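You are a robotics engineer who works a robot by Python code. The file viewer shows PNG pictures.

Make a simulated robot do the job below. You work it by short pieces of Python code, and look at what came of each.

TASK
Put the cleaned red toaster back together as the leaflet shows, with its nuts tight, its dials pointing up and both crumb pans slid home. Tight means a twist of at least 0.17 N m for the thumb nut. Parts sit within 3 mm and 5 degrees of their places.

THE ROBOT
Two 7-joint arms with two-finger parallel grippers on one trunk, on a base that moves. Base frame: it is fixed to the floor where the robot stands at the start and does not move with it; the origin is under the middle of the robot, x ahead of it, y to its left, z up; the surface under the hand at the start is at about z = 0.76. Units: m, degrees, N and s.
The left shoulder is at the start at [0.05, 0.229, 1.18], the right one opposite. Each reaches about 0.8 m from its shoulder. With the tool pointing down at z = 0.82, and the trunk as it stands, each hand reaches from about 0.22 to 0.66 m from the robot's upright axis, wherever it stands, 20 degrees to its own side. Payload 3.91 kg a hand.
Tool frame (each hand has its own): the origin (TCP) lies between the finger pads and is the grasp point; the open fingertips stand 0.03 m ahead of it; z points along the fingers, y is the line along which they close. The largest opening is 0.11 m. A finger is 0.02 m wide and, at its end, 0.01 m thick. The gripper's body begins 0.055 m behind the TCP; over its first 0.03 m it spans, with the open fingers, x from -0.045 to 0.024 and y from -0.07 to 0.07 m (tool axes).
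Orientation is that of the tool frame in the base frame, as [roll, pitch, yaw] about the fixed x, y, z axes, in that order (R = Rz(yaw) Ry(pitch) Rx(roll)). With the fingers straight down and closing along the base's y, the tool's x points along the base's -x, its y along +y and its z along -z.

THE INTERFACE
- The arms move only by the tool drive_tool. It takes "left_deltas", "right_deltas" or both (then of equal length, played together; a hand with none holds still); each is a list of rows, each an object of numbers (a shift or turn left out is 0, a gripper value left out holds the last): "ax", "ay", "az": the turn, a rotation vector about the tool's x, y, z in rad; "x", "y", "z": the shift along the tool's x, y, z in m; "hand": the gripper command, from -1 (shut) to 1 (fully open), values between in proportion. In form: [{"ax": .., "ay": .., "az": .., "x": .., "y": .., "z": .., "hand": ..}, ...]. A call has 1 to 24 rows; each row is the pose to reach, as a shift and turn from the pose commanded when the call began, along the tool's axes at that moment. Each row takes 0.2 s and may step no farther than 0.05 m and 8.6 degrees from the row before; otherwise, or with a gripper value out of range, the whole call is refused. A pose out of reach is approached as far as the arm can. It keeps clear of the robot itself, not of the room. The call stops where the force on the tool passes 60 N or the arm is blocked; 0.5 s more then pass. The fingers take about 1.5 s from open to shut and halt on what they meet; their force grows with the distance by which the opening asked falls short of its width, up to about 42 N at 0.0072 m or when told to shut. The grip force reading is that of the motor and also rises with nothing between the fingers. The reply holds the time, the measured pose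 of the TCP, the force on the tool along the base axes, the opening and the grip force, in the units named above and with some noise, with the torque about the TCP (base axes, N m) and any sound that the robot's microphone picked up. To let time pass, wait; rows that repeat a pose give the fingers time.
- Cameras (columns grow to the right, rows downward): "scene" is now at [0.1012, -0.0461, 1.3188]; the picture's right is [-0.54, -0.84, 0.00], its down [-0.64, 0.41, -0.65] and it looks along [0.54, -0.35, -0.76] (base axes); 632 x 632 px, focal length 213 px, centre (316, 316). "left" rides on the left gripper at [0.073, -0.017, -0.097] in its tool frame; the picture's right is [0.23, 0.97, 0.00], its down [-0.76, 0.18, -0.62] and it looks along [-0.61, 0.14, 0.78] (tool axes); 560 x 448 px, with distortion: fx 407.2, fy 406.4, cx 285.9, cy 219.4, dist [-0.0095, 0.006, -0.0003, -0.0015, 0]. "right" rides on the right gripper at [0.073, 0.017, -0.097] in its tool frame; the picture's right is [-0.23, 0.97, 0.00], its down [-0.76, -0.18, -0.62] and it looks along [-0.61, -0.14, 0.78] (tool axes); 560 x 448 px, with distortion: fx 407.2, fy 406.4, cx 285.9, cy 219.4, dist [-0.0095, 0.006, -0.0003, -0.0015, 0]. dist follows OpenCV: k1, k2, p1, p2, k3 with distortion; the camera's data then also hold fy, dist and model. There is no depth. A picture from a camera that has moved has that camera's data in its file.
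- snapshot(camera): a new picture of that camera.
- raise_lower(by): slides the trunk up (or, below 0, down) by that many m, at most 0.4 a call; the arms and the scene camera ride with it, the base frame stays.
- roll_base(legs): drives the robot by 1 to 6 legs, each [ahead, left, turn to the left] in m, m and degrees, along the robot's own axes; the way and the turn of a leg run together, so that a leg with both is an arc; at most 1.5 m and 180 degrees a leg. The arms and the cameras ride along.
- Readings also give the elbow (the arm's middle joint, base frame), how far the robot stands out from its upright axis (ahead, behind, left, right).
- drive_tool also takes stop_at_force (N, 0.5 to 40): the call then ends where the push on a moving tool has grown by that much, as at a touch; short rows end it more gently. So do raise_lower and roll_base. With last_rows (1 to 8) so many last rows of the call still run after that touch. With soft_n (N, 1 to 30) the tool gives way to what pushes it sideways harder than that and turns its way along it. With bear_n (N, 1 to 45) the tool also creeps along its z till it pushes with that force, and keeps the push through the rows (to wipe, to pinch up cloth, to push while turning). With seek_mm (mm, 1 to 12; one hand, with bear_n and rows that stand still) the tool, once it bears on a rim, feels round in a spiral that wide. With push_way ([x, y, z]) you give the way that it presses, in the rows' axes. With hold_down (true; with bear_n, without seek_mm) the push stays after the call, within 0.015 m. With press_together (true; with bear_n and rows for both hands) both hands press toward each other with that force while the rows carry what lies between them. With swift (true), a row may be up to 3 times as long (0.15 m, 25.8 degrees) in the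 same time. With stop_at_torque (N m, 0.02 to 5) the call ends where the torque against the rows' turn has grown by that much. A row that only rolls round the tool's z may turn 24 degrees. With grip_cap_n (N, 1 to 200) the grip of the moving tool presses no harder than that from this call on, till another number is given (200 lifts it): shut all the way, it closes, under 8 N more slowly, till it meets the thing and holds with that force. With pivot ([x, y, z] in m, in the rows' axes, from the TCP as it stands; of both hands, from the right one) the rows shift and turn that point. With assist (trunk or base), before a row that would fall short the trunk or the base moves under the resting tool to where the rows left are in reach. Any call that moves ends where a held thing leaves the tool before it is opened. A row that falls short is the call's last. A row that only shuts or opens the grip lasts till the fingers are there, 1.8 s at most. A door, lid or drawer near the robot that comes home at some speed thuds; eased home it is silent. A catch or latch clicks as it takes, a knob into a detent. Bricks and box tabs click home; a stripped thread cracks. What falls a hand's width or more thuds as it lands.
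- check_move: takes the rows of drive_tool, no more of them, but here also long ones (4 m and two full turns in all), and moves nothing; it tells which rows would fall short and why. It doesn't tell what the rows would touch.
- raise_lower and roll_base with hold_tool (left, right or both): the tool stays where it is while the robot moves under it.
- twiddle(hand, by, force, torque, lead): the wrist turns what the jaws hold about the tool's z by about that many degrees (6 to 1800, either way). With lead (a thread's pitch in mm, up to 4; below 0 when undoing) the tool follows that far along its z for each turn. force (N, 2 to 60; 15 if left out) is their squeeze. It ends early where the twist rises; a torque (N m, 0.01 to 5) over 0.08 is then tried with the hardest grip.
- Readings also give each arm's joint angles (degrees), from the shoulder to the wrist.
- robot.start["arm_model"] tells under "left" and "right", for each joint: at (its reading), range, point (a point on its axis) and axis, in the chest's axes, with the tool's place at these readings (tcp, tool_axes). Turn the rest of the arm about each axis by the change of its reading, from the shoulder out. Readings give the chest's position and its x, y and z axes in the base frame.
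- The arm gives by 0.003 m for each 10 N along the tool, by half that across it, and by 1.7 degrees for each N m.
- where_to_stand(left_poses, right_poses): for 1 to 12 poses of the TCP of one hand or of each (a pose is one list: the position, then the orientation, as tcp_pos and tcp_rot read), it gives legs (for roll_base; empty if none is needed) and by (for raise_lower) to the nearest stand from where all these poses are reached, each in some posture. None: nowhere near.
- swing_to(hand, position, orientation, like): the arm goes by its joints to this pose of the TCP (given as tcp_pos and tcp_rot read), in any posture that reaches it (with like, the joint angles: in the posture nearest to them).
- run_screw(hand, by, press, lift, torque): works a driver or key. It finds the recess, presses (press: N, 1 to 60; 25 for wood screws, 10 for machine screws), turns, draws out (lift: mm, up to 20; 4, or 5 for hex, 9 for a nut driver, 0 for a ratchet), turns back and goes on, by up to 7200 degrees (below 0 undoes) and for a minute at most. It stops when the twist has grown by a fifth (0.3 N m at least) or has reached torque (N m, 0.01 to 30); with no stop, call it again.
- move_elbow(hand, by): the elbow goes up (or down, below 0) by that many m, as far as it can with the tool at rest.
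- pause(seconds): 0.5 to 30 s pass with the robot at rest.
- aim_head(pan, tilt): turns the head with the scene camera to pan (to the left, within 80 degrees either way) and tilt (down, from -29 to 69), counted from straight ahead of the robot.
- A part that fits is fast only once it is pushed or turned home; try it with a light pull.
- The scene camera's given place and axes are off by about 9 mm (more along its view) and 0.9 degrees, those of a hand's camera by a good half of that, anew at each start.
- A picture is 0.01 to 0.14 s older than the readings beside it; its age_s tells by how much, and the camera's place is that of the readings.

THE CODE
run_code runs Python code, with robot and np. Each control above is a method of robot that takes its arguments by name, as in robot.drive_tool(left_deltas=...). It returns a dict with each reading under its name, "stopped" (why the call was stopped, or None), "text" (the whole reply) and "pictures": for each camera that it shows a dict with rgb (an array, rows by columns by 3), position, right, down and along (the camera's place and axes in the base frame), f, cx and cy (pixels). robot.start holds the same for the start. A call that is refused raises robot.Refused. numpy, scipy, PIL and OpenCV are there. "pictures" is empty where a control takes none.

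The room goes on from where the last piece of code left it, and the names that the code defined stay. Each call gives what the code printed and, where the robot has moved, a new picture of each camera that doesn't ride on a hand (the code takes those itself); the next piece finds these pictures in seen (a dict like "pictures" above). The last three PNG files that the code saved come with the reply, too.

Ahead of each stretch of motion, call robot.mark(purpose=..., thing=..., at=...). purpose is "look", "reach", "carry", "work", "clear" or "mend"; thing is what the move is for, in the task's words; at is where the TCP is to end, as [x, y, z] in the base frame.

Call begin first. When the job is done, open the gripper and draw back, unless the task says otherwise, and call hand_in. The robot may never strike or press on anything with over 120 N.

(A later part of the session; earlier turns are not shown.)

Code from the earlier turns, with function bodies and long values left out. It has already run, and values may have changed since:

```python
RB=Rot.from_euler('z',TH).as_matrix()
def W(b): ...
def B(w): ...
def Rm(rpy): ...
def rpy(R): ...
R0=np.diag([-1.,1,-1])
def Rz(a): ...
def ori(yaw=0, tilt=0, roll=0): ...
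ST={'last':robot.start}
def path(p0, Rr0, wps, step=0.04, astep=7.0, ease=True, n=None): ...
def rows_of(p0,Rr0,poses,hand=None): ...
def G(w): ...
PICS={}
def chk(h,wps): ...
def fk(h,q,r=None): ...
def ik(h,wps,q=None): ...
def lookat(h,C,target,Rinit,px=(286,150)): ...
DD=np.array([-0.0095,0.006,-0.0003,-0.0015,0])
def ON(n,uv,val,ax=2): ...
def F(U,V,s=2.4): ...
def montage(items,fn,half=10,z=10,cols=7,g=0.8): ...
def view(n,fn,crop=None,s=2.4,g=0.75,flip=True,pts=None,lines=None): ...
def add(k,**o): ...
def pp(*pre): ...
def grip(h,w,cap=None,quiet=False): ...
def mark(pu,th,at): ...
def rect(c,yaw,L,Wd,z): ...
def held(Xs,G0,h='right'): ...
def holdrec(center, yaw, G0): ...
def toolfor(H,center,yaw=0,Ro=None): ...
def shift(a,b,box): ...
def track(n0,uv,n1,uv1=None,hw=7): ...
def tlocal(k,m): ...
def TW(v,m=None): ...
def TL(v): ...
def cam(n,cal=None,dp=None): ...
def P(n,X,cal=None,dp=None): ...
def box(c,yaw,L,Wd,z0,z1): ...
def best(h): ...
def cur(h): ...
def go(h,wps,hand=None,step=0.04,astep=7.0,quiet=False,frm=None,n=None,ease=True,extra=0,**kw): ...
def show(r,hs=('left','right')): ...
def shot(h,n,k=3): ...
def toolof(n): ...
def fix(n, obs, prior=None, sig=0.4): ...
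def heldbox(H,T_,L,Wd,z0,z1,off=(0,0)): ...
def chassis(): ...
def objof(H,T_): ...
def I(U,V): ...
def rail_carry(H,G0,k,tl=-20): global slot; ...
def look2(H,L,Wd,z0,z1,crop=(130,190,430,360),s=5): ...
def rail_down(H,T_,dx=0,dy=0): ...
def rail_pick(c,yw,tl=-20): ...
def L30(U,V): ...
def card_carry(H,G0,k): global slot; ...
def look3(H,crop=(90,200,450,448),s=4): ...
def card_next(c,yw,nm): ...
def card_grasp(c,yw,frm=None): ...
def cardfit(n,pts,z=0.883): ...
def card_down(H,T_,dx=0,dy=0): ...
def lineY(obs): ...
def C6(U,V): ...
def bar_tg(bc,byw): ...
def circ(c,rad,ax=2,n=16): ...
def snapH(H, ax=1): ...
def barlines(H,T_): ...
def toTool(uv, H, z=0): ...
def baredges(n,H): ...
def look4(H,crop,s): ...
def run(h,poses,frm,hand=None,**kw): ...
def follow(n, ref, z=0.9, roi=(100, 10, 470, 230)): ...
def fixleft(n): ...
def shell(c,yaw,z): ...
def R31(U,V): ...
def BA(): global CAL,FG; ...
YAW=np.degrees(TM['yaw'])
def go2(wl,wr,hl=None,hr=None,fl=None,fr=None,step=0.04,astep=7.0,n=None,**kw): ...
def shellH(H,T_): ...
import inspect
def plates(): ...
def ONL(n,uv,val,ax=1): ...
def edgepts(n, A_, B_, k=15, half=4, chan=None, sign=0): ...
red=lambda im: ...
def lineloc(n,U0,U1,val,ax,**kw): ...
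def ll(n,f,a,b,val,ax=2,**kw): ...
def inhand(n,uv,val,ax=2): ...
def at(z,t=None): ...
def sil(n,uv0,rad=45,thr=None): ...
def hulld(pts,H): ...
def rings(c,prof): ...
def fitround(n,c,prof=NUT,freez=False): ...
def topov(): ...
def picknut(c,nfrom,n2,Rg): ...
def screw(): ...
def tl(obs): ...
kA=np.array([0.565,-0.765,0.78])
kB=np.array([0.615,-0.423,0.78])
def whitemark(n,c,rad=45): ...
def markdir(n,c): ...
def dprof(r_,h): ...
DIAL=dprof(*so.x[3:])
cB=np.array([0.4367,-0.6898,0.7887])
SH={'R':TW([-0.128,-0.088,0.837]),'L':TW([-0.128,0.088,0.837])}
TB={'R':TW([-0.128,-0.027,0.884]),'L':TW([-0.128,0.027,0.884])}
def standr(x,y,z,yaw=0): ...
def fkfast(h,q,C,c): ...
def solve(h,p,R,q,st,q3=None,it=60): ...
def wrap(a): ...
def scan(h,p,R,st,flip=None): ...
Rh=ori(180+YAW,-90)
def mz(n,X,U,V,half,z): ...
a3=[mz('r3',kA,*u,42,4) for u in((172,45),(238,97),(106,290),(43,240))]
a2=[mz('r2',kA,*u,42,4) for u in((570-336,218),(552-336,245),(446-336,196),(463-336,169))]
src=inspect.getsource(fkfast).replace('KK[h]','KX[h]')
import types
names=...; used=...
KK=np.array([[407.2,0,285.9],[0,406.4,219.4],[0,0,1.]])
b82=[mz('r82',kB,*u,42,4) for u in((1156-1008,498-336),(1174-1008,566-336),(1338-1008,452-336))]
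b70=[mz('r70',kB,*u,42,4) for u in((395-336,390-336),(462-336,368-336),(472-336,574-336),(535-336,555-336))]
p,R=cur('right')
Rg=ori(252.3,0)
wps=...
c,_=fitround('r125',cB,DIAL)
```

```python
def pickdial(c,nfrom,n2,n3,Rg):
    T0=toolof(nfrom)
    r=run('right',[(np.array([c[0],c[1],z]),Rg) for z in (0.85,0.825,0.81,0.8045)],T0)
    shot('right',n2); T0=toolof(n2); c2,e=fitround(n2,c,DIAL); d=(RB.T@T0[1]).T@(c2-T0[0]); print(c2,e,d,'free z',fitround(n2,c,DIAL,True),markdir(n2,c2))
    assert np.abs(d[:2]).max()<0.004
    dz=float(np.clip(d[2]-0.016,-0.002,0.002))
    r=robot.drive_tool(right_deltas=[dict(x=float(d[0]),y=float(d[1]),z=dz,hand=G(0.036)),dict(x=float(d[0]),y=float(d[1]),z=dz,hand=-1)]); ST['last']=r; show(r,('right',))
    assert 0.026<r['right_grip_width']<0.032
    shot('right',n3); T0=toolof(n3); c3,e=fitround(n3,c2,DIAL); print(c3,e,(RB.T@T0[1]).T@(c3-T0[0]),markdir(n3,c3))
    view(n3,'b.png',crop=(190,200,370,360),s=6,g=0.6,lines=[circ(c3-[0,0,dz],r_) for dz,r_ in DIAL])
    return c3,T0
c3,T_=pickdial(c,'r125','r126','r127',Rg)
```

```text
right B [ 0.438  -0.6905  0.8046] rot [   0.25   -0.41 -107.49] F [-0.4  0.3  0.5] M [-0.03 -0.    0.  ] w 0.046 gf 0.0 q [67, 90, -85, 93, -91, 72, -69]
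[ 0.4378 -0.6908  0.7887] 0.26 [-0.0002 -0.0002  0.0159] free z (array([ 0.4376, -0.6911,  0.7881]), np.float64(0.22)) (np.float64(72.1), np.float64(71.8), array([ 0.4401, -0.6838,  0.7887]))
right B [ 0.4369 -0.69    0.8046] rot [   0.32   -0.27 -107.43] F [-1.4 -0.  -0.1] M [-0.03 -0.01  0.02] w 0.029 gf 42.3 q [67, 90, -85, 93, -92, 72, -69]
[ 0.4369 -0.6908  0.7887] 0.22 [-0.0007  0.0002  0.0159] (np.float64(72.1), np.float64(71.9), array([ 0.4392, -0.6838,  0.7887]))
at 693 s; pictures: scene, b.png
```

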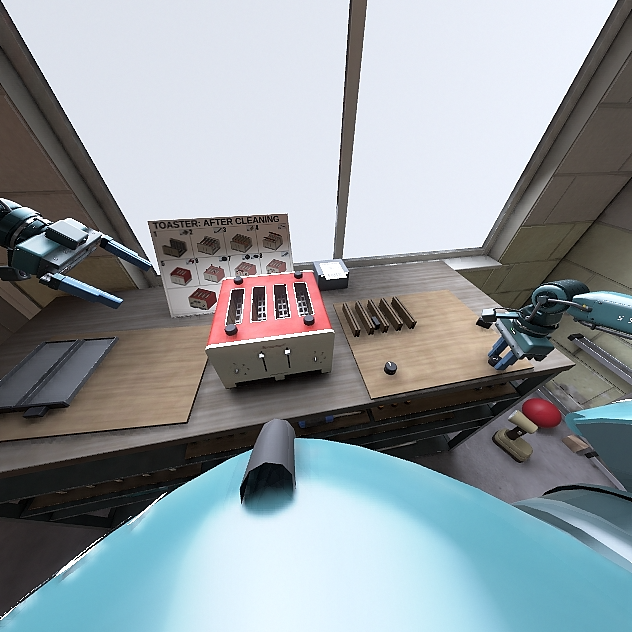

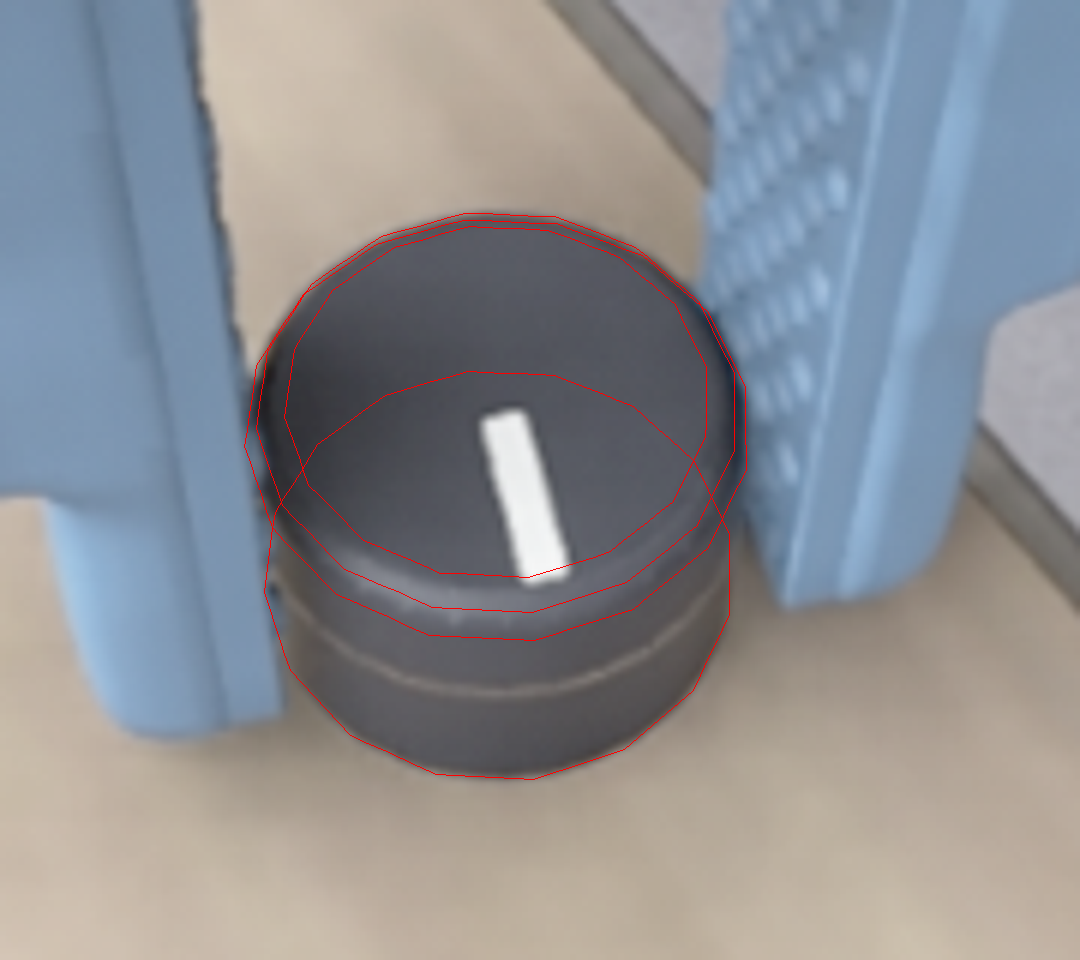

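```python
HD=holdrec([c3[0],c3[1],0.769],72.1,T_); print(HD)
RoF=Rz(YAW)@np.array([[0,0,-1],[0,1,0],[1,0,0.]])
print([ON(n,F(*u),0.0) for n,u in(('r119',(1268,540)),('r120',(1227,350)),('r125',(1297,370)),('r117',(297,448)))])
st=standr(0.0,-0.21,1.095,20)
for k,X in (('dial R',SH['R']),('dial L',SH['L']),('tab R',TB['R']),('tab L',TB['L'])):
    print(k)
    for d in (0.07,0.035):
        for o in scan('right',X-[d,0,0],Rh,st)[:3]: print('   ',d,o)
for k,p_,R_ in (('dial A',[0.4648,-0.4045,0.8045],ori(192.8,0)),('knob B',[0.626,-0.4245,0.8045],ori(93.5,0)),('knob A',[0.570,-0.764,0.8045],ori(133,0))):
    print(k)
    for o in scan('right',np.array(p_),R_,st)[:4]: print('   ',o)
view('r119','a.png')
```

```text
(array([-0.0006,  0.0001,  0.0356]), array([[ 1.    ,  0.0083, -0.0047],
       [ 0.0083, -1.    ,  0.0056],
       [-0.0047, -0.0056, -1.    ]]))
[array([-0.5811, -0.3526,  0.    ]), array([-0.5936,  0.1673,  0.    ]), array([-0.9467, -1.0968,  0.    ]), array([-0.587 , -0.3564,  0.    ])]
dial R
    0.07 ([60, 26, -120, 121, -34, -127, -67], -12, [0.4, -0.44, 0.94])
    0.07 ([31, 32, -90, 121, -58, -108, -88], 6, [0.31, -0.5, 0.86])
    0.07 ([3, 26, -60, 121, -74, -84, -99], 23, [0.19, -0.51, 0.81])
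    0.035 ([64, 28, -120, 118, -29, -122, -64], -6, [0.41, -0.44, 0.96])
    0.035 ([36, 34, -90, 118, -52, -105, -85], 9, [0.33, -0.5, 0.88])
    0.035 ([9, 28, -60, 118, -67, -84, -97], 26, [0.22, -0.51, 0.82])
dial L
    0.07 ([68, -7, -120, 90, -6, -123, -59], -7, [0.37, -0.26, 0.97])
    0.07 ([40, 1, -90, 90, -50, -108, -89], 6, [0.31, -0.32, 0.86])
    0.07 ([11, -7, -60, 90, -82, -81, -101], 15, [0.17, -0.33, 0.8])
    0.035 ([70, -5, -120, 87, -5, -118, -59], -2, [0.38, -0.27, 0.98])
    0.035 ([44, 2, -90, 87, -45, -105, -86], 9, [0.33, -0.33, 0.87])
    0.035 ([17, -5, -60, 87, -75, -81, -100], 18, [0.21, -0.33, 0.8])
tab R
    0.07 ([72, 13, -120, 119, -15, -133, -64], -17, [0.42, -0.36, 0.99])
    0.07 ([40, 21, -90, 119, -52, -114, -96], 1, [0.34, -0.43, 0.87])
    0.07 ([8, 13, -60, 119, -74, -85, -111], 25, [0.19, -0.44, 0.79])
    0.035 ([75, 16, -120, 116, -13, -126, -62], -11, [0.42, -0.37, 1.01])
    0.035 ([45, 24, -90, 116, -46, -111, -92], 4, [0.36, -0.44, 0.89])
    0.035 ([15, 16, -60, 116, -67, -86, -109], 27, [0.23, -0.44, 0.8])
tab L
    0.07 ([75, 2, -120, 109, -5, -131, -60], -15, [0.41, -0.3, 1.01])
    0.07 ([43, 11, -90, 109, -49, -114, -96], 0, [0.34, -0.38, 0.87])
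    0.07 ([10, 2, -60, 109, -76, -83, -112], 25, [0.19, -0.38, 0.79])
    0.035 ([77, 6, -120, 107, -4, -124, -59], -9, [0.41, -0.32, 1.02])
    0.035 ([47, 14, -90, 107, -43, -111, -92], 3, [0.36, -0.38, 0.89])
    0.035 ([17, 6, -60, 107, -69, -84, -110], 28, [0.23, -0.39, 0.8])
dial A
    ([99, 74, -120, 117, 82, -70, -129], 26, [0.32, -0.65, 1.1])
    ([72, 76, -90, 117, 78, -77, -130], 26, [0.31, -0.65, 1.07])
    ([46, 74, -60, 117, 74, -84, -132], 26, [0.3, -0.66, 1.03])
    ([22, 66, -30, 117, 67, -95, -136], 19, [0.29, -0.65, 0.97])
knob B
    ([96, 55, -120, 75, 101, -67, -57], 27, [0.39, -0.57, 1.11])
    ([78, 58, -90, 75, 86, -78, -57], 36, [0.38, -0.58, 1.06])
    ([59, 55, -60, 75, 73, -89, -59], 26, [0.37, -0.58, 1.01])
    ([44, 46, -30, 75, 54, -101, -65], 13, [0.36, -0.55, 0.95])
knob A
    ([92, 79, -120, 46, 111, -71, -150], 22, [0.3, -0.66, 1.09])
    ([71, 80, -90, 46, 101, -74, -149], 23, [0.3, -0.67, 1.07])
    ([50, 79, -60, 46, 91, -78, -148], 23, [0.29, -0.67, 1.05])
    ([-71, 128, -30, 46, -163, -57, -179], -6, [0.38, -0.58, 1.14])
at 693 s; pictures: a.png
```

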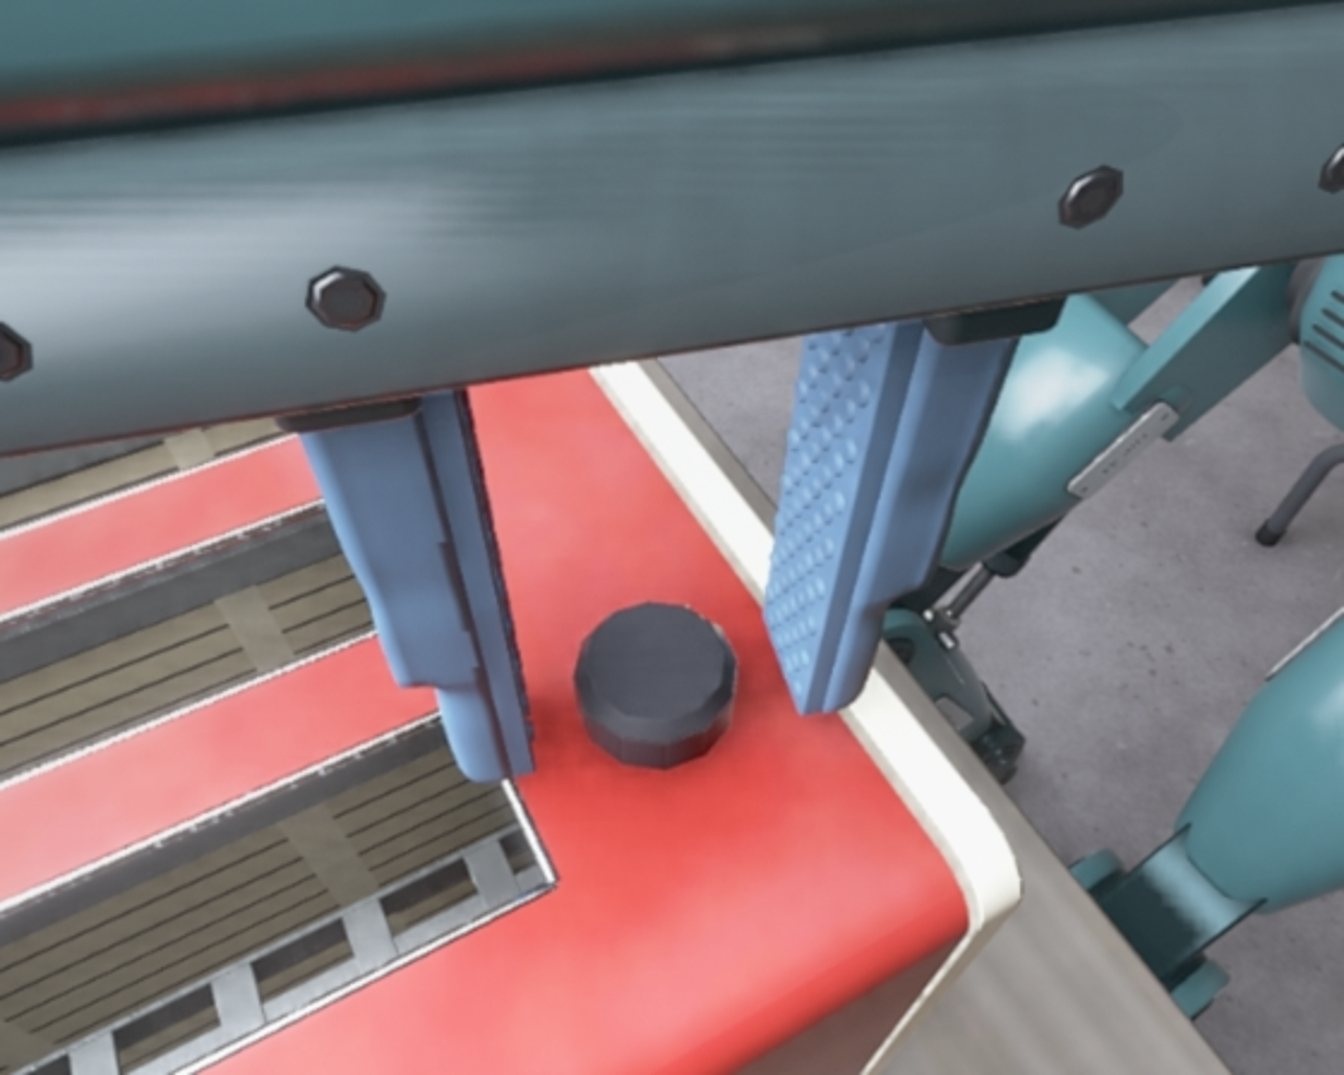

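```python
def dialpose(H,k,gap): return toolfor(H,SH[k]+Rz(YAW)@[-gap,0,0],Ro=RoF)
mark('carry','dial',dialpose(HD,'R',0.001)[0])
p=T_[0]
r=go('right',[(p+[0,0,0.05],Rg),(np.array([0.385,-0.66,0.93]),ori(240,0))],frm=T_)
r=robot.roll_base(legs=[[-0.085,-0.05,20]]); ST['last']=r; show(r); print(B(np.r_[r['robot x, y, heading'][:2],0]),r['robot x, y, heading'],r['chest position'])
def simswing(h,p_,R_,qguess,q3=None):
    q0=np.array(ST['last'][h+'_joint angles']); q1,e,el=solve(h,p_,R_,qguess,ST['last'],q3); print('goal',np.round(q1),e,el)
    for f in np.linspace(0,1,11):
        pp,RR,pts=fk(h,q0+(q1-q0)*f); print(round(f,1),np.round(B(pp),3),'z_t',np.round((RB.T@RR)[:,2],2),'x_t',np.round((RB.T@RR)[:,0],2),'elbow',np.round(B(pts[3]),2))
    return q1
ph,Rh_=dialpose(HD,'R',0.045)
q1=simswing('right',ph+[0,-0.06,0.02],Rh_,[10,28,-68,120,-70,-88,-97],-68)
```

```text
right B [ 0.386  -0.6588  0.9294] rot [   0.11    0.   -120.12] F [ 0.4 -0.2  0.9] M [ 0.01  0.02 -0.02] w 0.029 gf 41.4 q [76, 102, -73, 110, -86, 92, -51]
left B [0.3864 0.2424 1.0308] rot [  3.25 -43.37 -75.59] F [ 1.1  0.  -0.7] M [ 0.01 -0.03 -0.02] w 0.1103 gf 0.1 q [93, 58, -80, 73, -50, 90, 105]
right B [ 0.4668 -0.588   0.9295] rot [ -0.08   0.   -99.95] F [-0.4 -0.8  0.2] M [0. 0. 0.] w 0.029 gf 41.6 q [76, 102, -73, 110, -86, 92, -51]
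[ 0.001 -0.212  0.   ] [-0.0795, -0.1965, -2.0] [-0.0776, -0.1977, 1.0907]
goal [  7.  41. -68. 133. -69. -94. -96.] 3.787049176961183e-08 [ 0.2319 -0.5727  0.8468]
0.0 [ 0.467 -0.587  0.929] z_t [-0. -0. -1.] x_t [ 0.17  0.98 -0.  ] elbow [ 0.19 -0.71  1.11]
0.1 [ 0.502 -0.504  0.895] z_t [ 0.13  0.2  -0.97] x_t [-0.04  0.98  0.19] elbow [ 0.23 -0.7   1.1 ]
0.2 [ 0.516 -0.416  0.871] z_t [ 0.2   0.43 -0.88] x_t [-0.23  0.89  0.39] elbow [ 0.26 -0.69  1.09]
0.3 [ 0.511 -0.332  0.86 ] z_t [ 0.23  0.66 -0.72] x_t [-0.37  0.74  0.56] elbow [ 0.28 -0.68  1.07]
0.4 [ 0.496 -0.262  0.863] z_t [ 0.27  0.83 -0.5 ] x_t [-0.45  0.56  0.7 ] elbow [ 0.3  -0.67  1.04]
0.5 [ 0.479 -0.212  0.876] z_t [ 0.33  0.91 -0.24] x_t [-0.47  0.38  0.8 ] elbow [ 0.31 -0.65  1.01]
0.6 [ 0.464 -0.185  0.892] z_t [ 0.44  0.9  -0.01] x_t [-0.45  0.23  0.86] elbow [ 0.31 -0.64  0.97]
0.7 [ 0.455 -0.182  0.903] z_t [0.61 0.78 0.16] x_t [-0.4   0.12  0.91] elbow [ 0.3  -0.62  0.94]
0.8 [ 0.446 -0.199  0.902] z_t [0.79 0.57 0.22] x_t [-0.31  0.06  0.95] elbow [ 0.29 -0.6   0.91]
0.9 [ 0.432 -0.23   0.886] z_t [0.94 0.31 0.16] x_t [-0.18  0.02  0.98] elbow [ 0.26 -0.59  0.87]
1.0 [ 0.404 -0.271  0.858] z_t [ 1.    0.01 -0.  ] x_t [0.   0.01 1.  ] elbow [ 0.23 -0.57  0.85]
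at 696 s; pictures: scene
```

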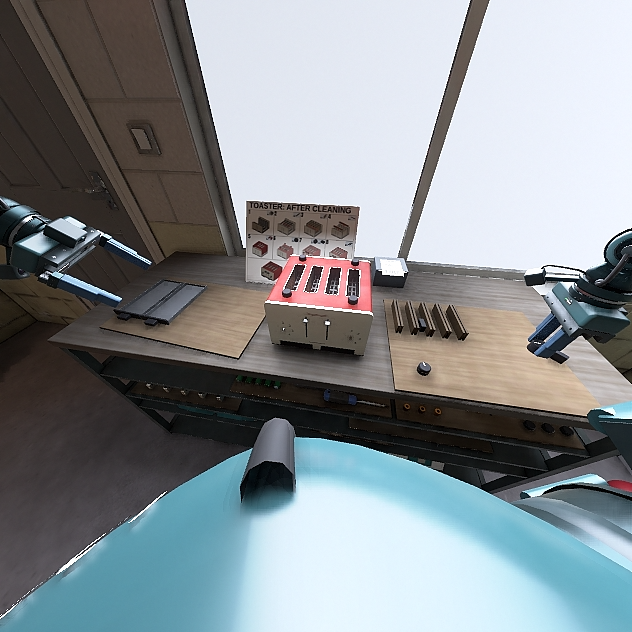

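```python
def oriz(az,pitch=0,roll=0):
    # level tool, camera on top; az turns it to the left, pitch>0 tips it down
    return RB@Rz(az)@RB.T@ori(180,-90+pitch)@Rz(roll)
for p_,az,pt in (((0.46,-0.39,0.89),35,5),((0.45,-0.37,0.87),30,10),((0.43,-0.40,0.88),35,15)):
    print(p_,az,pt); q1=simswing('right',np.array(p_),oriz(az,pt),[30,60,-70,125,-70,-60,-80],-68)
```

```text
(0.46, -0.39, 0.89) 35 5
goal [ 12.  99. -68. 135. -75. -52. -37.] 1.3547593045687582e-06 [ 0.2382 -0.6994  1.1202]
0.0 [ 0.467 -0.587  0.929] z_t [-0. -0. -1.] x_t [ 0.17  0.98 -0.  ] elbow [ 0.19 -0.71  1.11]
0.1 [ 0.484 -0.552  0.904] z_t [ 0.11  0.11 -0.99] x_t [0.15 0.98 0.12] elbow [ 0.2  -0.71  1.11]
0.2 [ 0.494 -0.516  0.883] z_t [ 0.2   0.23 -0.95] x_t [0.12 0.96 0.26] elbow [ 0.2  -0.71  1.12]
0.3 [ 0.5   -0.48   0.868] z_t [ 0.28  0.35 -0.89] x_t [0.1  0.91 0.39] elbow [ 0.21 -0.71  1.12]
0.4 [ 0.5   -0.447  0.859] z_t [ 0.35  0.47 -0.81] x_t [0.08 0.84 0.53] elbow [ 0.21 -0.71  1.12]
0.5 [ 0.497 -0.419  0.855] z_t [ 0.42  0.57 -0.7 ] x_t [0.08 0.75 0.66] elbow [ 0.22 -0.71  1.12]
0.6 [ 0.492 -0.396  0.856] z_t [ 0.49  0.65 -0.58] x_t [0.08 0.63 0.77] elbow [ 0.22 -0.7   1.12]
0.7 [ 0.485 -0.382  0.862] z_t [ 0.56  0.69 -0.45] x_t [0.09 0.49 0.86] elbow [ 0.23 -0.7   1.12]
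0.8 [ 0.478 -0.376  0.87 ] z_t [ 0.65  0.69 -0.32] x_t [0.09 0.35 0.93] elbow [ 0.23 -0.7   1.12]
0.9 [ 0.469 -0.378  0.88 ] z_t [ 0.73  0.65 -0.2 ] x_t [0.09 0.2  0.98] elbow [ 0.23 -0.7   1.12]
1.0 [ 0.46 -0.39  0.89] z_t [ 0.82  0.57 -0.09] x_t [0.07 0.05 1.  ] elbow [ 0.24 -0.7   1.12]
(0.45, -0.37, 0.87) 30 10
goal [ 12.  92. -68. 139. -61. -54. -54.] 1.0778989006488706e-07 [ 0.2454 -0.698   1.0864]
0.0 [ 0.467 -0.587  0.929] z_t [-0. -0. -1.] x_t [ 0.17  0.98 -0.  ] elbow [ 0.19 -0.71  1.11]
0.1 [ 0.482 -0.541  0.903] z_t [ 0.09  0.14 -0.99] x_t [0.1  0.98 0.15] elbow [ 0.2  -0.71  1.11]
0.2 [ 0.489 -0.495  0.883] z_t [ 0.17  0.29 -0.94] x_t [0.05 0.95 0.3 ] elbow [ 0.21 -0.71  1.11]
0.3 [ 0.49  -0.45   0.869] z_t [ 0.23  0.44 -0.87] x_t [0.01 0.89 0.45] elbow [ 0.22 -0.71  1.11]
0.4 [ 0.487 -0.41   0.861] z_t [ 0.29  0.57 -0.77] x_t [-0.    0.81  0.59] elbow [ 0.22 -0.71  1.11]
0.5 [ 0.481 -0.378  0.858] z_t [ 0.35  0.67 -0.65] x_t [0.   0.7  0.72] elbow [ 0.23 -0.7   1.11]
0.6 [ 0.475 -0.355  0.86 ] z_t [ 0.43  0.73 -0.53] x_t [0.02 0.57 0.82] elbow [ 0.23 -0.7   1.11]
0.7 [ 0.469 -0.342  0.864] z_t [ 0.53  0.75 -0.4 ] x_t [0.06 0.44 0.9 ] elbow [ 0.24 -0.7   1.1 ]
0.8 [ 0.464 -0.341  0.868] z_t [ 0.64  0.71 -0.3 ] x_t [0.09 0.31 0.95] elbow [ 0.24 -0.7   1.1 ]
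0.9 [ 0.458 -0.35   0.87 ] z_t [ 0.75  0.63 -0.22] x_t [0.13 0.19 0.97] elbow [ 0.24 -0.7   1.09]
1.0 [ 0.45 -0.37  0.87] z_t [ 0.85  0.49 -0.17] x_t [0.15 0.09 0.98] elbow [ 0.25 -0.7   1.09]
(0.43, -0.4, 0.88) 35 15
goal [  8. 106. -68. 141. -69. -49. -40.] 3.4314267184145974e-09 [ 0.233  -0.695   1.1578]
0.0 [ 0.467 -0.587  0.929] z_t [-0. -0. -1.] x_t [ 0.17  0.98 -0.  ] elbow [ 0.19 -0.71  1.11]
0.1 [ 0.477 -0.553  0.903] z_t [ 0.09  0.11 -0.99] x_t [0.15 0.98 0.12] elbow [ 0.19 -0.71  1.11]
0.2 [ 0.482 -0.518  0.881] z_t [ 0.17  0.23 -0.96] x_t [0.12 0.96 0.25] elbow [ 0.2  -0.71  1.12]
0.3 [ 0.482 -0.485  0.866] z_t [ 0.24  0.35 -0.91] x_t [0.11 0.92 0.38] elbow [ 0.2  -0.71  1.13]
0.4 [ 0.478 -0.453  0.855] z_t [ 0.3   0.46 -0.83] x_t [0.11 0.85 0.51] elbow [ 0.2  -0.71  1.13]
0.5 [ 0.471 -0.427  0.851] z_t [ 0.37  0.56 -0.74] x_t [0.12 0.77 0.63] elbow [ 0.2  -0.71  1.14]
0.6 [ 0.463 -0.406  0.851] z_t [ 0.44  0.63 -0.64] x_t [0.14 0.66 0.74] elbow [ 0.21 -0.71  1.14]
0.7 [ 0.454 -0.393  0.855] z_t [ 0.52  0.67 -0.54] x_t [0.16 0.54 0.83] elbow [ 0.21 -0.7   1.15]
0.8 [ 0.446 -0.387  0.862] z_t [ 0.6   0.67 -0.43] x_t [0.19 0.41 0.89] elbow [ 0.22 -0.7   1.15]
0.9 [ 0.438 -0.39   0.871] z_t [ 0.7   0.63 -0.34] x_t [0.21 0.28 0.94] elbow [ 0.23 -0.7   1.16]
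1.0 [ 0.43 -0.4   0.88] z_t [ 0.79  0.55 -0.26] x_t [0.21 0.15 0.97] elbow [ 0.23 -0.69  1.16]
at 696 s; pictures: none, as the robot has not moved
```

```python
TOOLPTS=np.array([[0,0,0.036]]+[[a*0.015,b*0.025,0.033] for a in(1,-1) for b in(1,-1)]+[[a,b*0.068,z] for a in(0.024,-0.045) for b in(1,-1) for z in(-0.055,-0.09)]+[[0.095,0.017,-0.09],[0.073,0.035,-0.085],[0.073,0,-0.085],[0,0,-0.19]])
def boxd(X,lo,hi): return np.linalg.norm(np.maximum(0,np.maximum(lo-X,X-hi)),axis=1)
def clear(pb,R):
    X=pb+TOOLPTS@(RB.T@R).T; L_=np.array([TL(x) for x in X])
    return boxd(L_,np.array([-0.142,-0.131,0.7]),np.array([0.128,0.131,0.937])).min(), boxd(X,np.array([0.40,-0.9,0.7]),np.array([0.9,0.7,0.79])).min(), boxd(X,np.array([0.575,-0.58,0.7]),np.array([0.76,-0.33,0.81])).min()
q0=np.array(ST['last']['right_joint angles'])
for p_ in ((0.43,-0.35,0.88),(0.42,-0.33,0.87),(0.44,-0.35,0.87),(0.42,-0.35,0.86),(0.40,-0.30,0.86)):
  for az in (10,20,30):
    q1,e,el=solve('right',np.array(p_),oriz(az,5),[10,60,-70,135,-70,-70,-80],ST['last'],-68)
    cl=np.array([clear(B(fk('right',q0+(q1-q0)*f)[0]),fk('right',q0+(q1-q0)*f)[1]) for f in np.linspace(0,1,21)]).min(0)
    print(p_,az,np.round(q1).astype(int),round(e,4),np.round(cl,3))
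```

```text
(0.43, -0.35, 0.88) 10 [ 10  72 -68 144 -54 -84 -77] 0.0 [0.    0.042 0.058]
(0.43, -0.35, 0.88) 20 [  9  81 -68 143 -58 -72 -69] 0.0 [0.008 0.034 0.059]
(0.43, -0.35, 0.88) 30 [  9  88 -68 141 -66 -61 -58] 0.0 [0.029 0.024 0.058]
(0.42, -0.33, 0.87) 10 [  9  65 -68 143 -57 -85 -82] 0.0 [0.    0.037 0.055]
(0.42, -0.33, 0.87) 20 [  8  74 -68 143 -59 -73 -74] 0.0 [0.    0.029 0.057]
(0.42, -0.33, 0.87) 30 [  8  82 -68 141 -65 -62 -64] 0.0 [0.014 0.02  0.058]
(0.44, -0.35, 0.87) 10 [ 11  71 -68 141 -54 -82 -76] 0.0 [0.    0.04  0.056]
(0.44, -0.35, 0.87) 20 [ 10  79 -68 141 -58 -70 -68] 0.0 [0.006 0.033 0.055]
(0.44, -0.35, 0.87) 30 [ 10  86 -68 138 -66 -59 -57] 0.0 [0.023 0.023 0.053]
(0.42, -0.35, 0.86) 10 [  6  70 -68 141 -59 -84 -76] 0.0 [0.    0.031 0.052]
(0.42, -0.35, 0.86) 20 [  5  78 -68 141 -63 -73 -68] 0.0 [0.008 0.021 0.054]
(0.42, -0.35, 0.86) 30 [  5  85 -68 139 -70 -62 -58] 0.0 [0.033 0.011 0.053]
(0.4, -0.3, 0.86) 10 [  6  56 -68 141 -62 -86 -89] 0.0 [0.    0.027 0.05 ]
(0.4, -0.3, 0.86) 20 [  5  65 -68 142 -62 -75 -82] 0.0 [0.    0.021 0.055]
(0.4, -0.3, 0.86) 30 [  6  73 -68 141 -65 -64 -73] 0.0 [0.    0.013 0.058]
at 696 s; pictures: none, as the robot has not moved
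```

```python
st=dict(ST['last']); st['chest position']=(np.array(st['chest position'])+[0,0,0.07]).tolist()
for p_ in ((0.43,-0.38,0.88),(0.42,-0.35,0.88),(0.41,-0.33,0.87),(0.40,-0.36,0.88),(0.39,-0.31,0.87)):
  for az in (10,20,30):
    q1,e,el=solve('right',np.array(p_),oriz(az,5),[10,60,-70,135,-70,-70,-80],st,-68)
    cl=np.array([clear(B(fk('right',q0+(q1-q0)*f,st)[0]),fk('right',q0+(q1-q0)*f,st)[1]) for f in np.linspace(0,1,21)]).min(0)
    print(p_,az,np.round(q1).astype(int),round(e,4),np.round(cl,3),np.round(el,2))
for k,X in (('dial R',SH['R']),('dial L',SH['L']),('tab R',TB['R']),('tab L',TB['L'])):
    print(k)
    for o in scan('right',X-[0.07,0,0],Rh,st)[:3]: print('   ',o)
for k,p_,R_ in (('knob A',[0.570,-0.764,0.8045],ori(133,0)),):
    for o in scan('right',np.array(p_),R_,st)[:3]: print('   ',o)
```

```text
(0.43, -0.38, 0.88) 10 [  2  71 -68 131 -64 -80 -65] 0.0 [0.004 0.052 0.084] [ 0.24 -0.68  1.04]
(0.43, -0.38, 0.88) 20 [  1  77 -68 130 -70 -70 -57] 0.0 [0.027 0.05  0.074] [ 0.24 -0.69  1.07]
(0.43, -0.38, 0.88) 30 [  1  83 -68 128 -78 -62 -47] 0.0 [0.051 0.05  0.064] [ 0.24 -0.69  1.1 ]
(0.42, -0.35, 0.88) 10 [  2  65 -68 132 -64 -81 -71] 0.0 [0.    0.056 0.087] [ 0.24 -0.66  1.01]
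(0.42, -0.35, 0.88) 20 [  2  71 -68 131 -69 -71 -64] 0.0 [0.008 0.051 0.079] [ 0.24 -0.68  1.04]
(0.42, -0.35, 0.88) 30 [  2  77 -68 130 -76 -62 -55] 0.0 [0.026 0.05  0.071] [ 0.24 -0.69  1.08]
(0.41, -0.33, 0.87) 10 [  1  59 -68 130 -66 -82 -75] 0.0 [0.    0.049 0.082] [ 0.23 -0.65  0.99]
(0.41, -0.33, 0.87) 20 [  1  66 -68 130 -70 -71 -68] 0.0 [0.    0.046 0.076] [ 0.23 -0.67  1.02]
(0.41, -0.33, 0.87) 30 [  1  72 -68 129 -76 -62 -59] 0.0 [0.014 0.041 0.07 ] [ 0.24 -0.68  1.05]
(0.4, -0.36, 0.88) 10 [ -2  66 -68 133 -68 -83 -70] 0.0 [0.    0.059 0.082] [ 0.23 -0.67  1.02]
(0.4, -0.36, 0.88) 20 [ -3  73 -68 133 -73 -73 -63] 0.0 [0.019 0.055 0.076] [ 0.23 -0.68  1.05]
(0.4, -0.36, 0.88) 30 [ -3  79 -68 131 -79 -64 -54] 0.0 [0.04  0.045 0.071] [ 0.24 -0.69  1.08]
(0.39, -0.31, 0.87) 10 [ -1  54 -68 131 -69 -83 -79] 0.0 [0.    0.055 0.08 ] [ 0.22 -0.63  0.96]
(0.39, -0.31, 0.87) 20 [ -2  61 -68 131 -72 -73 -73] 0.0 [0.    0.05  0.077] [ 0.22 -0.66  0.99]
(0.39, -0.31, 0.87) 30 [ -1  68 -68 131 -76 -63 -65] 0.0 [0.    0.045 0.074] [ 0.23 -0.67  1.03]
dial R
    ([52, 24, -120, 108, -37, -122, -62], -7, [0.38, -0.44, 0.97])
    ([26, 30, -90, 108, -61, -104, -79], 11, [0.29, -0.5, 0.91])
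    ([0, 24, -60, 108, -79, -81, -87], 34, [0.18, -0.51, 0.87])
dial L
    ([57, -8, -120, 77, -15, -117, -58], -1, [0.34, -0.27, 0.99])
    ([34, -1, -90, 77, -54, -103, -80], 12, [0.28, -0.32, 0.9])
    ([10, -8, -60, 77, -85, -79, -89], 15, [0.17, -0.33, 0.86])
tab R
    ([61, 13, -120, 108, -24, -127, -63], -12, [0.39, -0.37, 1.0])
    ([33, 20, -90, 108, -57, -108, -88], 6, [0.31, -0.44, 0.91])
    ([4, 13, -60, 108, -78, -81, -99], 33, [0.18, -0.45, 0.86])
tab L
    ([63, 3, -120, 99, -16, -126, -61], -10, [0.39, -0.32, 1.01])
    ([35, 11, -90, 99, -54, -108, -88], 6, [0.31, -0.38, 0.91])
    ([7, 3, -60, 99, -81, -81, -100], 26, [0.17, -0.39, 0.85])
    ([77, 73, -120, 39, 124, -62, -155], 17, [0.33, -0.65, 1.13])
    ([60, 74, -90, 39, 109, -66, -152], 19, [0.31, -0.65, 1.11])
    ([44, 73, -60, 39, 94, -71, -151], 20, [0.31, -0.66, 1.09])
at 696 s; pictures: none, as the robot has not moved
```

```python
r=robot.raise_lower(by=0.07); ST['last']=r; show(r); print(r['chest position'])
p_=np.array([0.42,-0.385,0.88]); R_=oriz(27,5)
q1=simswing('right',p_,R_,[0,80,-68,130,-75,-65,-52],-68)
r=robot.swing_to(hand='right',position=[float(x) for x in W(p_)],orientation=[float(x) for x in rpy(R_)],like=[float(x) for x in q1]); ST['last']=r; show(r); print(r['chest position'],B(r['right_elbow']))
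shot('right','r128'); view('r128','a.png',pts=[SH['R'],SH['L'],TB['R'],TB['L']])
```

```text
left B [0.3857 0.2428 1.0997] rot [  3.24 -43.41 -75.55] F [-0.9  0.3  0.3] M [-0.01 -0.   -0.01] w 0.1103 gf 0.2 q [93, 58, -80, 73, -50, 90, 105]
right B [ 0.4661 -0.5883  0.9991] rot [ -0.05  -0.04 -99.93] F [ 0.1 -0.9 -0.2] M [-0.01 -0.01  0.  ] w 0.029 gf 41.7 q [76, 102, -73, 110, -86, 92, -52]
[-0.0775, -0.1975, 1.1597]
goal [ -1.  82. -68. 130. -77. -66. -49.] 5.002445560380042e-07 [ 0.2413 -0.693   1.099 ]
0.0 [ 0.466 -0.587  0.998] z_t [-0. -0. -1.] x_t [ 0.17  0.99 -0.  ] elbow [ 0.19 -0.71  1.18]
0.1 [ 0.488 -0.543  0.965] z_t [ 0.1   0.12 -0.99] x_t [0.11 0.99 0.13] elbow [ 0.21 -0.71  1.18]
0.2 [ 0.5   -0.498  0.935] z_t [ 0.18  0.26 -0.95] x_t [0.05 0.96 0.27] elbow [ 0.22 -0.71  1.18]
0.3 [ 0.503 -0.453  0.911] z_t [ 0.25  0.41 -0.88] x_t [0.01 0.91 0.42] elbow [ 0.23 -0.7   1.17]
0.4 [ 0.499 -0.413  0.893] z_t [ 0.31  0.54 -0.78] x_t [-0.01  0.82  0.57] elbow [ 0.24 -0.7   1.17]
0.5 [ 0.491 -0.38   0.881] z_t [ 0.38  0.65 -0.66] x_t [-0.01  0.71  0.7 ] elbow [ 0.25 -0.7   1.16]
0.6 [ 0.479 -0.357  0.876] z_t [ 0.46  0.72 -0.52] x_t [0.01 0.58 0.81] elbow [ 0.25 -0.7   1.15]
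0.7 [ 0.466 -0.345  0.875] z_t [ 0.55  0.74 -0.38] x_t [0.03 0.44 0.9 ] elbow [ 0.25 -0.69  1.14]
0.8 [ 0.453 -0.346  0.876] z_t [ 0.66  0.7  -0.26] x_t [0.06 0.29 0.95] elbow [ 0.25 -0.69  1.12]
0.9 [ 0.438 -0.36   0.878] z_t [ 0.78  0.6  -0.16] x_t [0.08 0.16 0.98] elbow [ 0.25 -0.69  1.11]
1.0 [ 0.42  -0.385  0.88 ] z_t [ 0.89  0.45 -0.09] x_t [0.08 0.04 1.  ] elbow [ 0.24 -0.69  1.1 ]
Traceback (most recent call last):
  File "code121", line 4, in <module>
    r=robot.swing_to(hand='right',position=[float(x) for x in W(p_)],orientation=[float(x) for x in rpy(R_)],like=[float(x) for x in q1]); ST['last']=r; show(r); print(r['chest position'],B(r['right_elbow']))
Refused: it found no way there; nothing moved
at 697 s; pictures: scene
```

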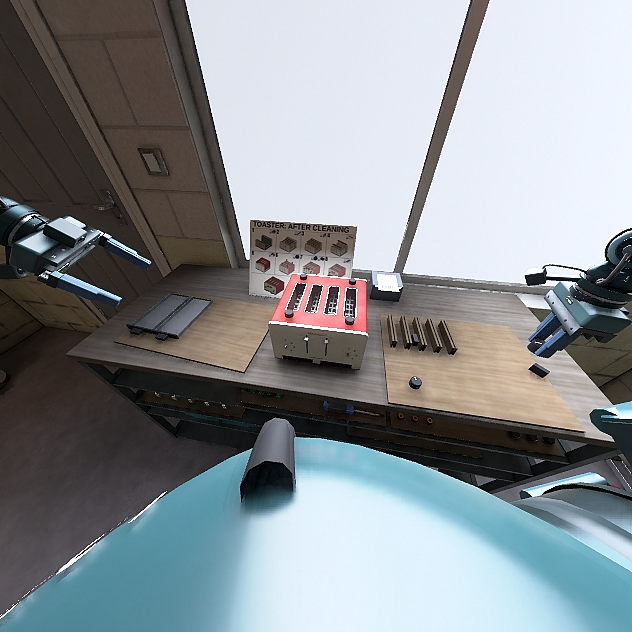

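```python
print(rpy(R_),np.abs(Rm(rpy(R_))-R_).max(),q1)
chk('right',[(p_,R_)])
print(robot.where_to_stand(right_poses=[[float(x) for x in np.r_[W(p_),rpy(R_)]]])['text'])
ph,Rh_=dialpose(HD,'R',0.045)
chk('right',[(ph,Rh_)])
print(ST['last']['right_joint angles'])
```

```text
[-180.   -85.     4.7] 6.38378239159465e-16 [ -1.3464  82.2012 -68.     129.5374 -77.2471 -65.7877 -49.2708]
every row is in reach
legs: []
by: 0.0
right hand would fall short: row 1 (row 1: joint 4 at its end (1 is at the shoulder); short by 0.227 m and 62.0 degrees; another posture of the arm reaches the last pose; with assist the robot looks for a place from which the rows are in reach)
[76.3, 102.4, -73.4, 110.2, -86.2, 92.1, -51.5]
at 697 s; pictures: scene
```

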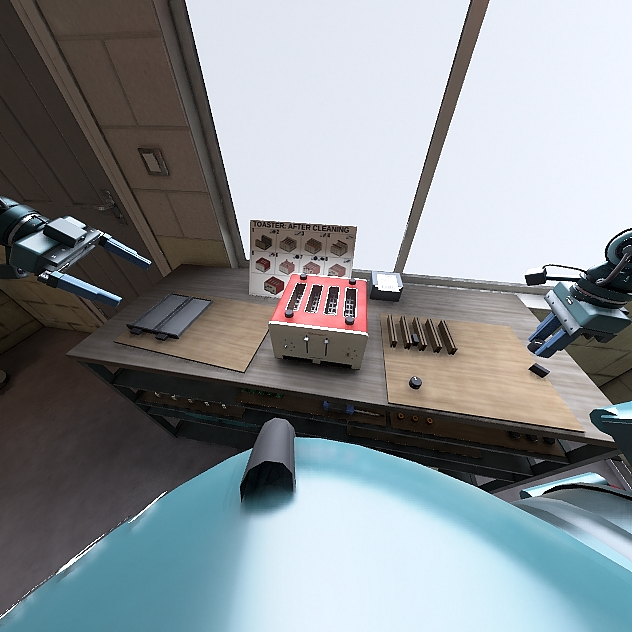

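```python
q0=np.array(ST['last']['right_joint angles']); done=False
for p_,az,pt in (((0.43,-0.40,0.91),30,5),((0.45,-0.42,0.93),32,3),((0.47,-0.44,0.95),35,0)):
    p_=np.array(p_); R_=oriz(az,pt)
    q1,e,el=solve('right',p_,R_,[0,80,-68,130,-75,-65,-52],ST['last'],-68)
    cl=np.array([clear(B(fk('right',q0+(q1-q0)*f)[0]),fk('right',q0+(q1-q0)*f)[1]) for f in np.linspace(0,1,21)]).min(0)
    print(p_,az,np.round(q1).astype(int),round(e,4),np.round(cl,3),np.round(el,2))
    if cl.min()<0.05 or e>1e-3: continue
    try:
        r=robot.swing_to(hand='right',position=[float(x) for x in W(p_)],orientation=[float(x) for x in rpy(R_)],like=[float(x) for x in q1]); ST['last']=r; show(r); print(r['chest position'],B(r['right_elbow'])); done=True; break
    except robot.Refused as ex: print(ex)
if done: shot('right','r128'); view('r128','a.png',pts=[SH['R'],SH['L'],TB['R'],TB['L']])
```

```text
[ 0.43 -0.4   0.91] 30 [  1  91 -68 132 -78 -63 -42] 0.0 [0.072 0.063 0.075] [ 0.24 -0.7   1.15]
it found no way there; nothing moved
[ 0.45 -0.42  0.93] 32 [  3  97 -68 130 -82 -62 -33] 0.0 [0.102 0.072 0.076] [ 0.24 -0.7   1.18]
it found no way there; nothing moved
[ 0.47 -0.44  0.95] 35 [  6 101 -68 126 -88 -61 -22] 0.0 [0.132 0.082 0.079] [ 0.24 -0.7   1.2 ]
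solution.py:74: UserWarning: Gimbal lock detected. Setting third angle to zero since it is not possible to uniquely determine all angles.
it found no way there; nothing moved
at 697 s; pictures: scene
```

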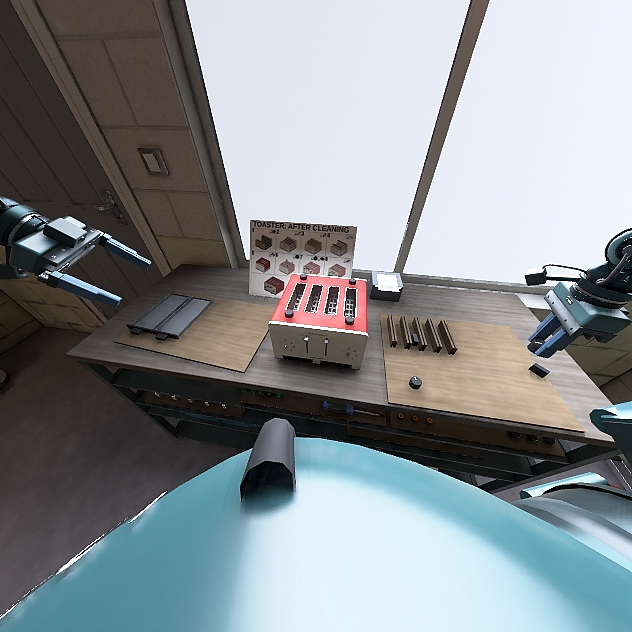

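```python
import warnings; warnings.filterwarnings('ignore')
p_=np.array([0.42,-0.385,0.88]); R_=oriz(27,5)
rest=[(np.array([0.40,-0.29,0.855]),oriz(12,2)),(ph,Rh_)]
r=chk('right',[(p_,R_)]+rest); print(r)
q1,e,el=solve('right',p_,R_,[0,80,-68,130,-75,-65,-52],ST['last'],-68)
js=[(B(fk('right',q0+(q1-q0)*f)[0]),fk('right',q0+(q1-q0)*f)[1]) for f in np.linspace(0,1,17)[1:]]
chk('right',js+rest)
print(ik('right',[(p_,R_)]), ik('right',js))
```

```text
every row is in reach
{'stopped': None, 'text': 'every row is in reach', 'every row is in reach': '', 'pictures': {}}
every row is in reach
[ 131.  156. -169.  130. -150.   -4.   -6.] [  43.   82. -115.  130.  -75.  -72.  -48.]
at 697 s; pictures: scene
```

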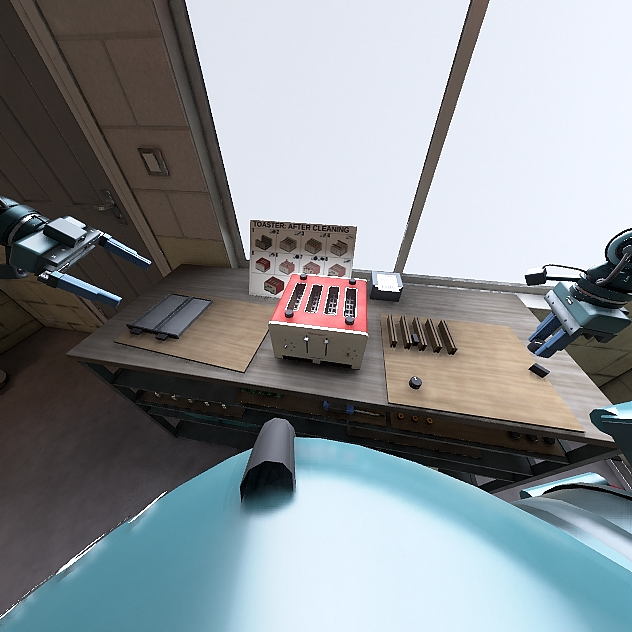

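```python
pO,RO=lookat('left',np.array([0.43,0.235,0.955]),TW([-0.145,0,0.85]),ori(-90,50))
print(pO,rpy(RB.T@RO@R0.T),ik('left',[(pO,RO)])); chk('left',[(pO,RO)])
n=18; w=np.ones(n); w[0]=0.5; w[-1]=0.5; fs=np.cumsum(w)/w.sum()
pr,Rr=best('right'); pl,Rl=best('left')
poses=[fk('right',q0+(q1-q0)*f)[:2] for f in fs]
r=robot.drive_tool(right_deltas=rows_of(pr,Rr,poses),left_deltas=rows_of(pl,Rl,path(pl,Rl,[(W(pO),RO)],n=n))); ST['last']=r; show(r); print(r['chest position'],B(r['right_elbow']))
shot('right','r128'); shot('left','l128')
PL=[SH['R'],SH['L'],TB['R'],TB['L']]
view('r128','a.png',pts=PL); view('l128','b.png',pts=PL)
```

```text
[0.4455 0.1145 0.9385] [ -0.9867 -45.3224 -89.941 ] [ 78.  37. -85.  64. -52.  82.  91.]
every row is in reach
left B [0.4454 0.1146 0.9393] rot [ -1.23 -45.15 -89.78] F [ 0.2 -0.2  0. ] M [0.01 0.   0.  ] w 0.1103 gf 0.0 q [77, 37, -84, 64, -53, 82, 91]
right B [ 0.4214 -0.3848  0.8783] rot [  -0.68   84.99 -153.79] F [ 0.1 -0.4  0.2] M [ 0.02 -0.03  0.01] w 0.029 gf 42.5 q [39, 81, -111, 128, -75, -72, -48]
[-0.0776, -0.1993, 1.1631] [ 0.2691 -0.6834  1.1063]
at 702 s; pictures: scene, a.png, b.png
```

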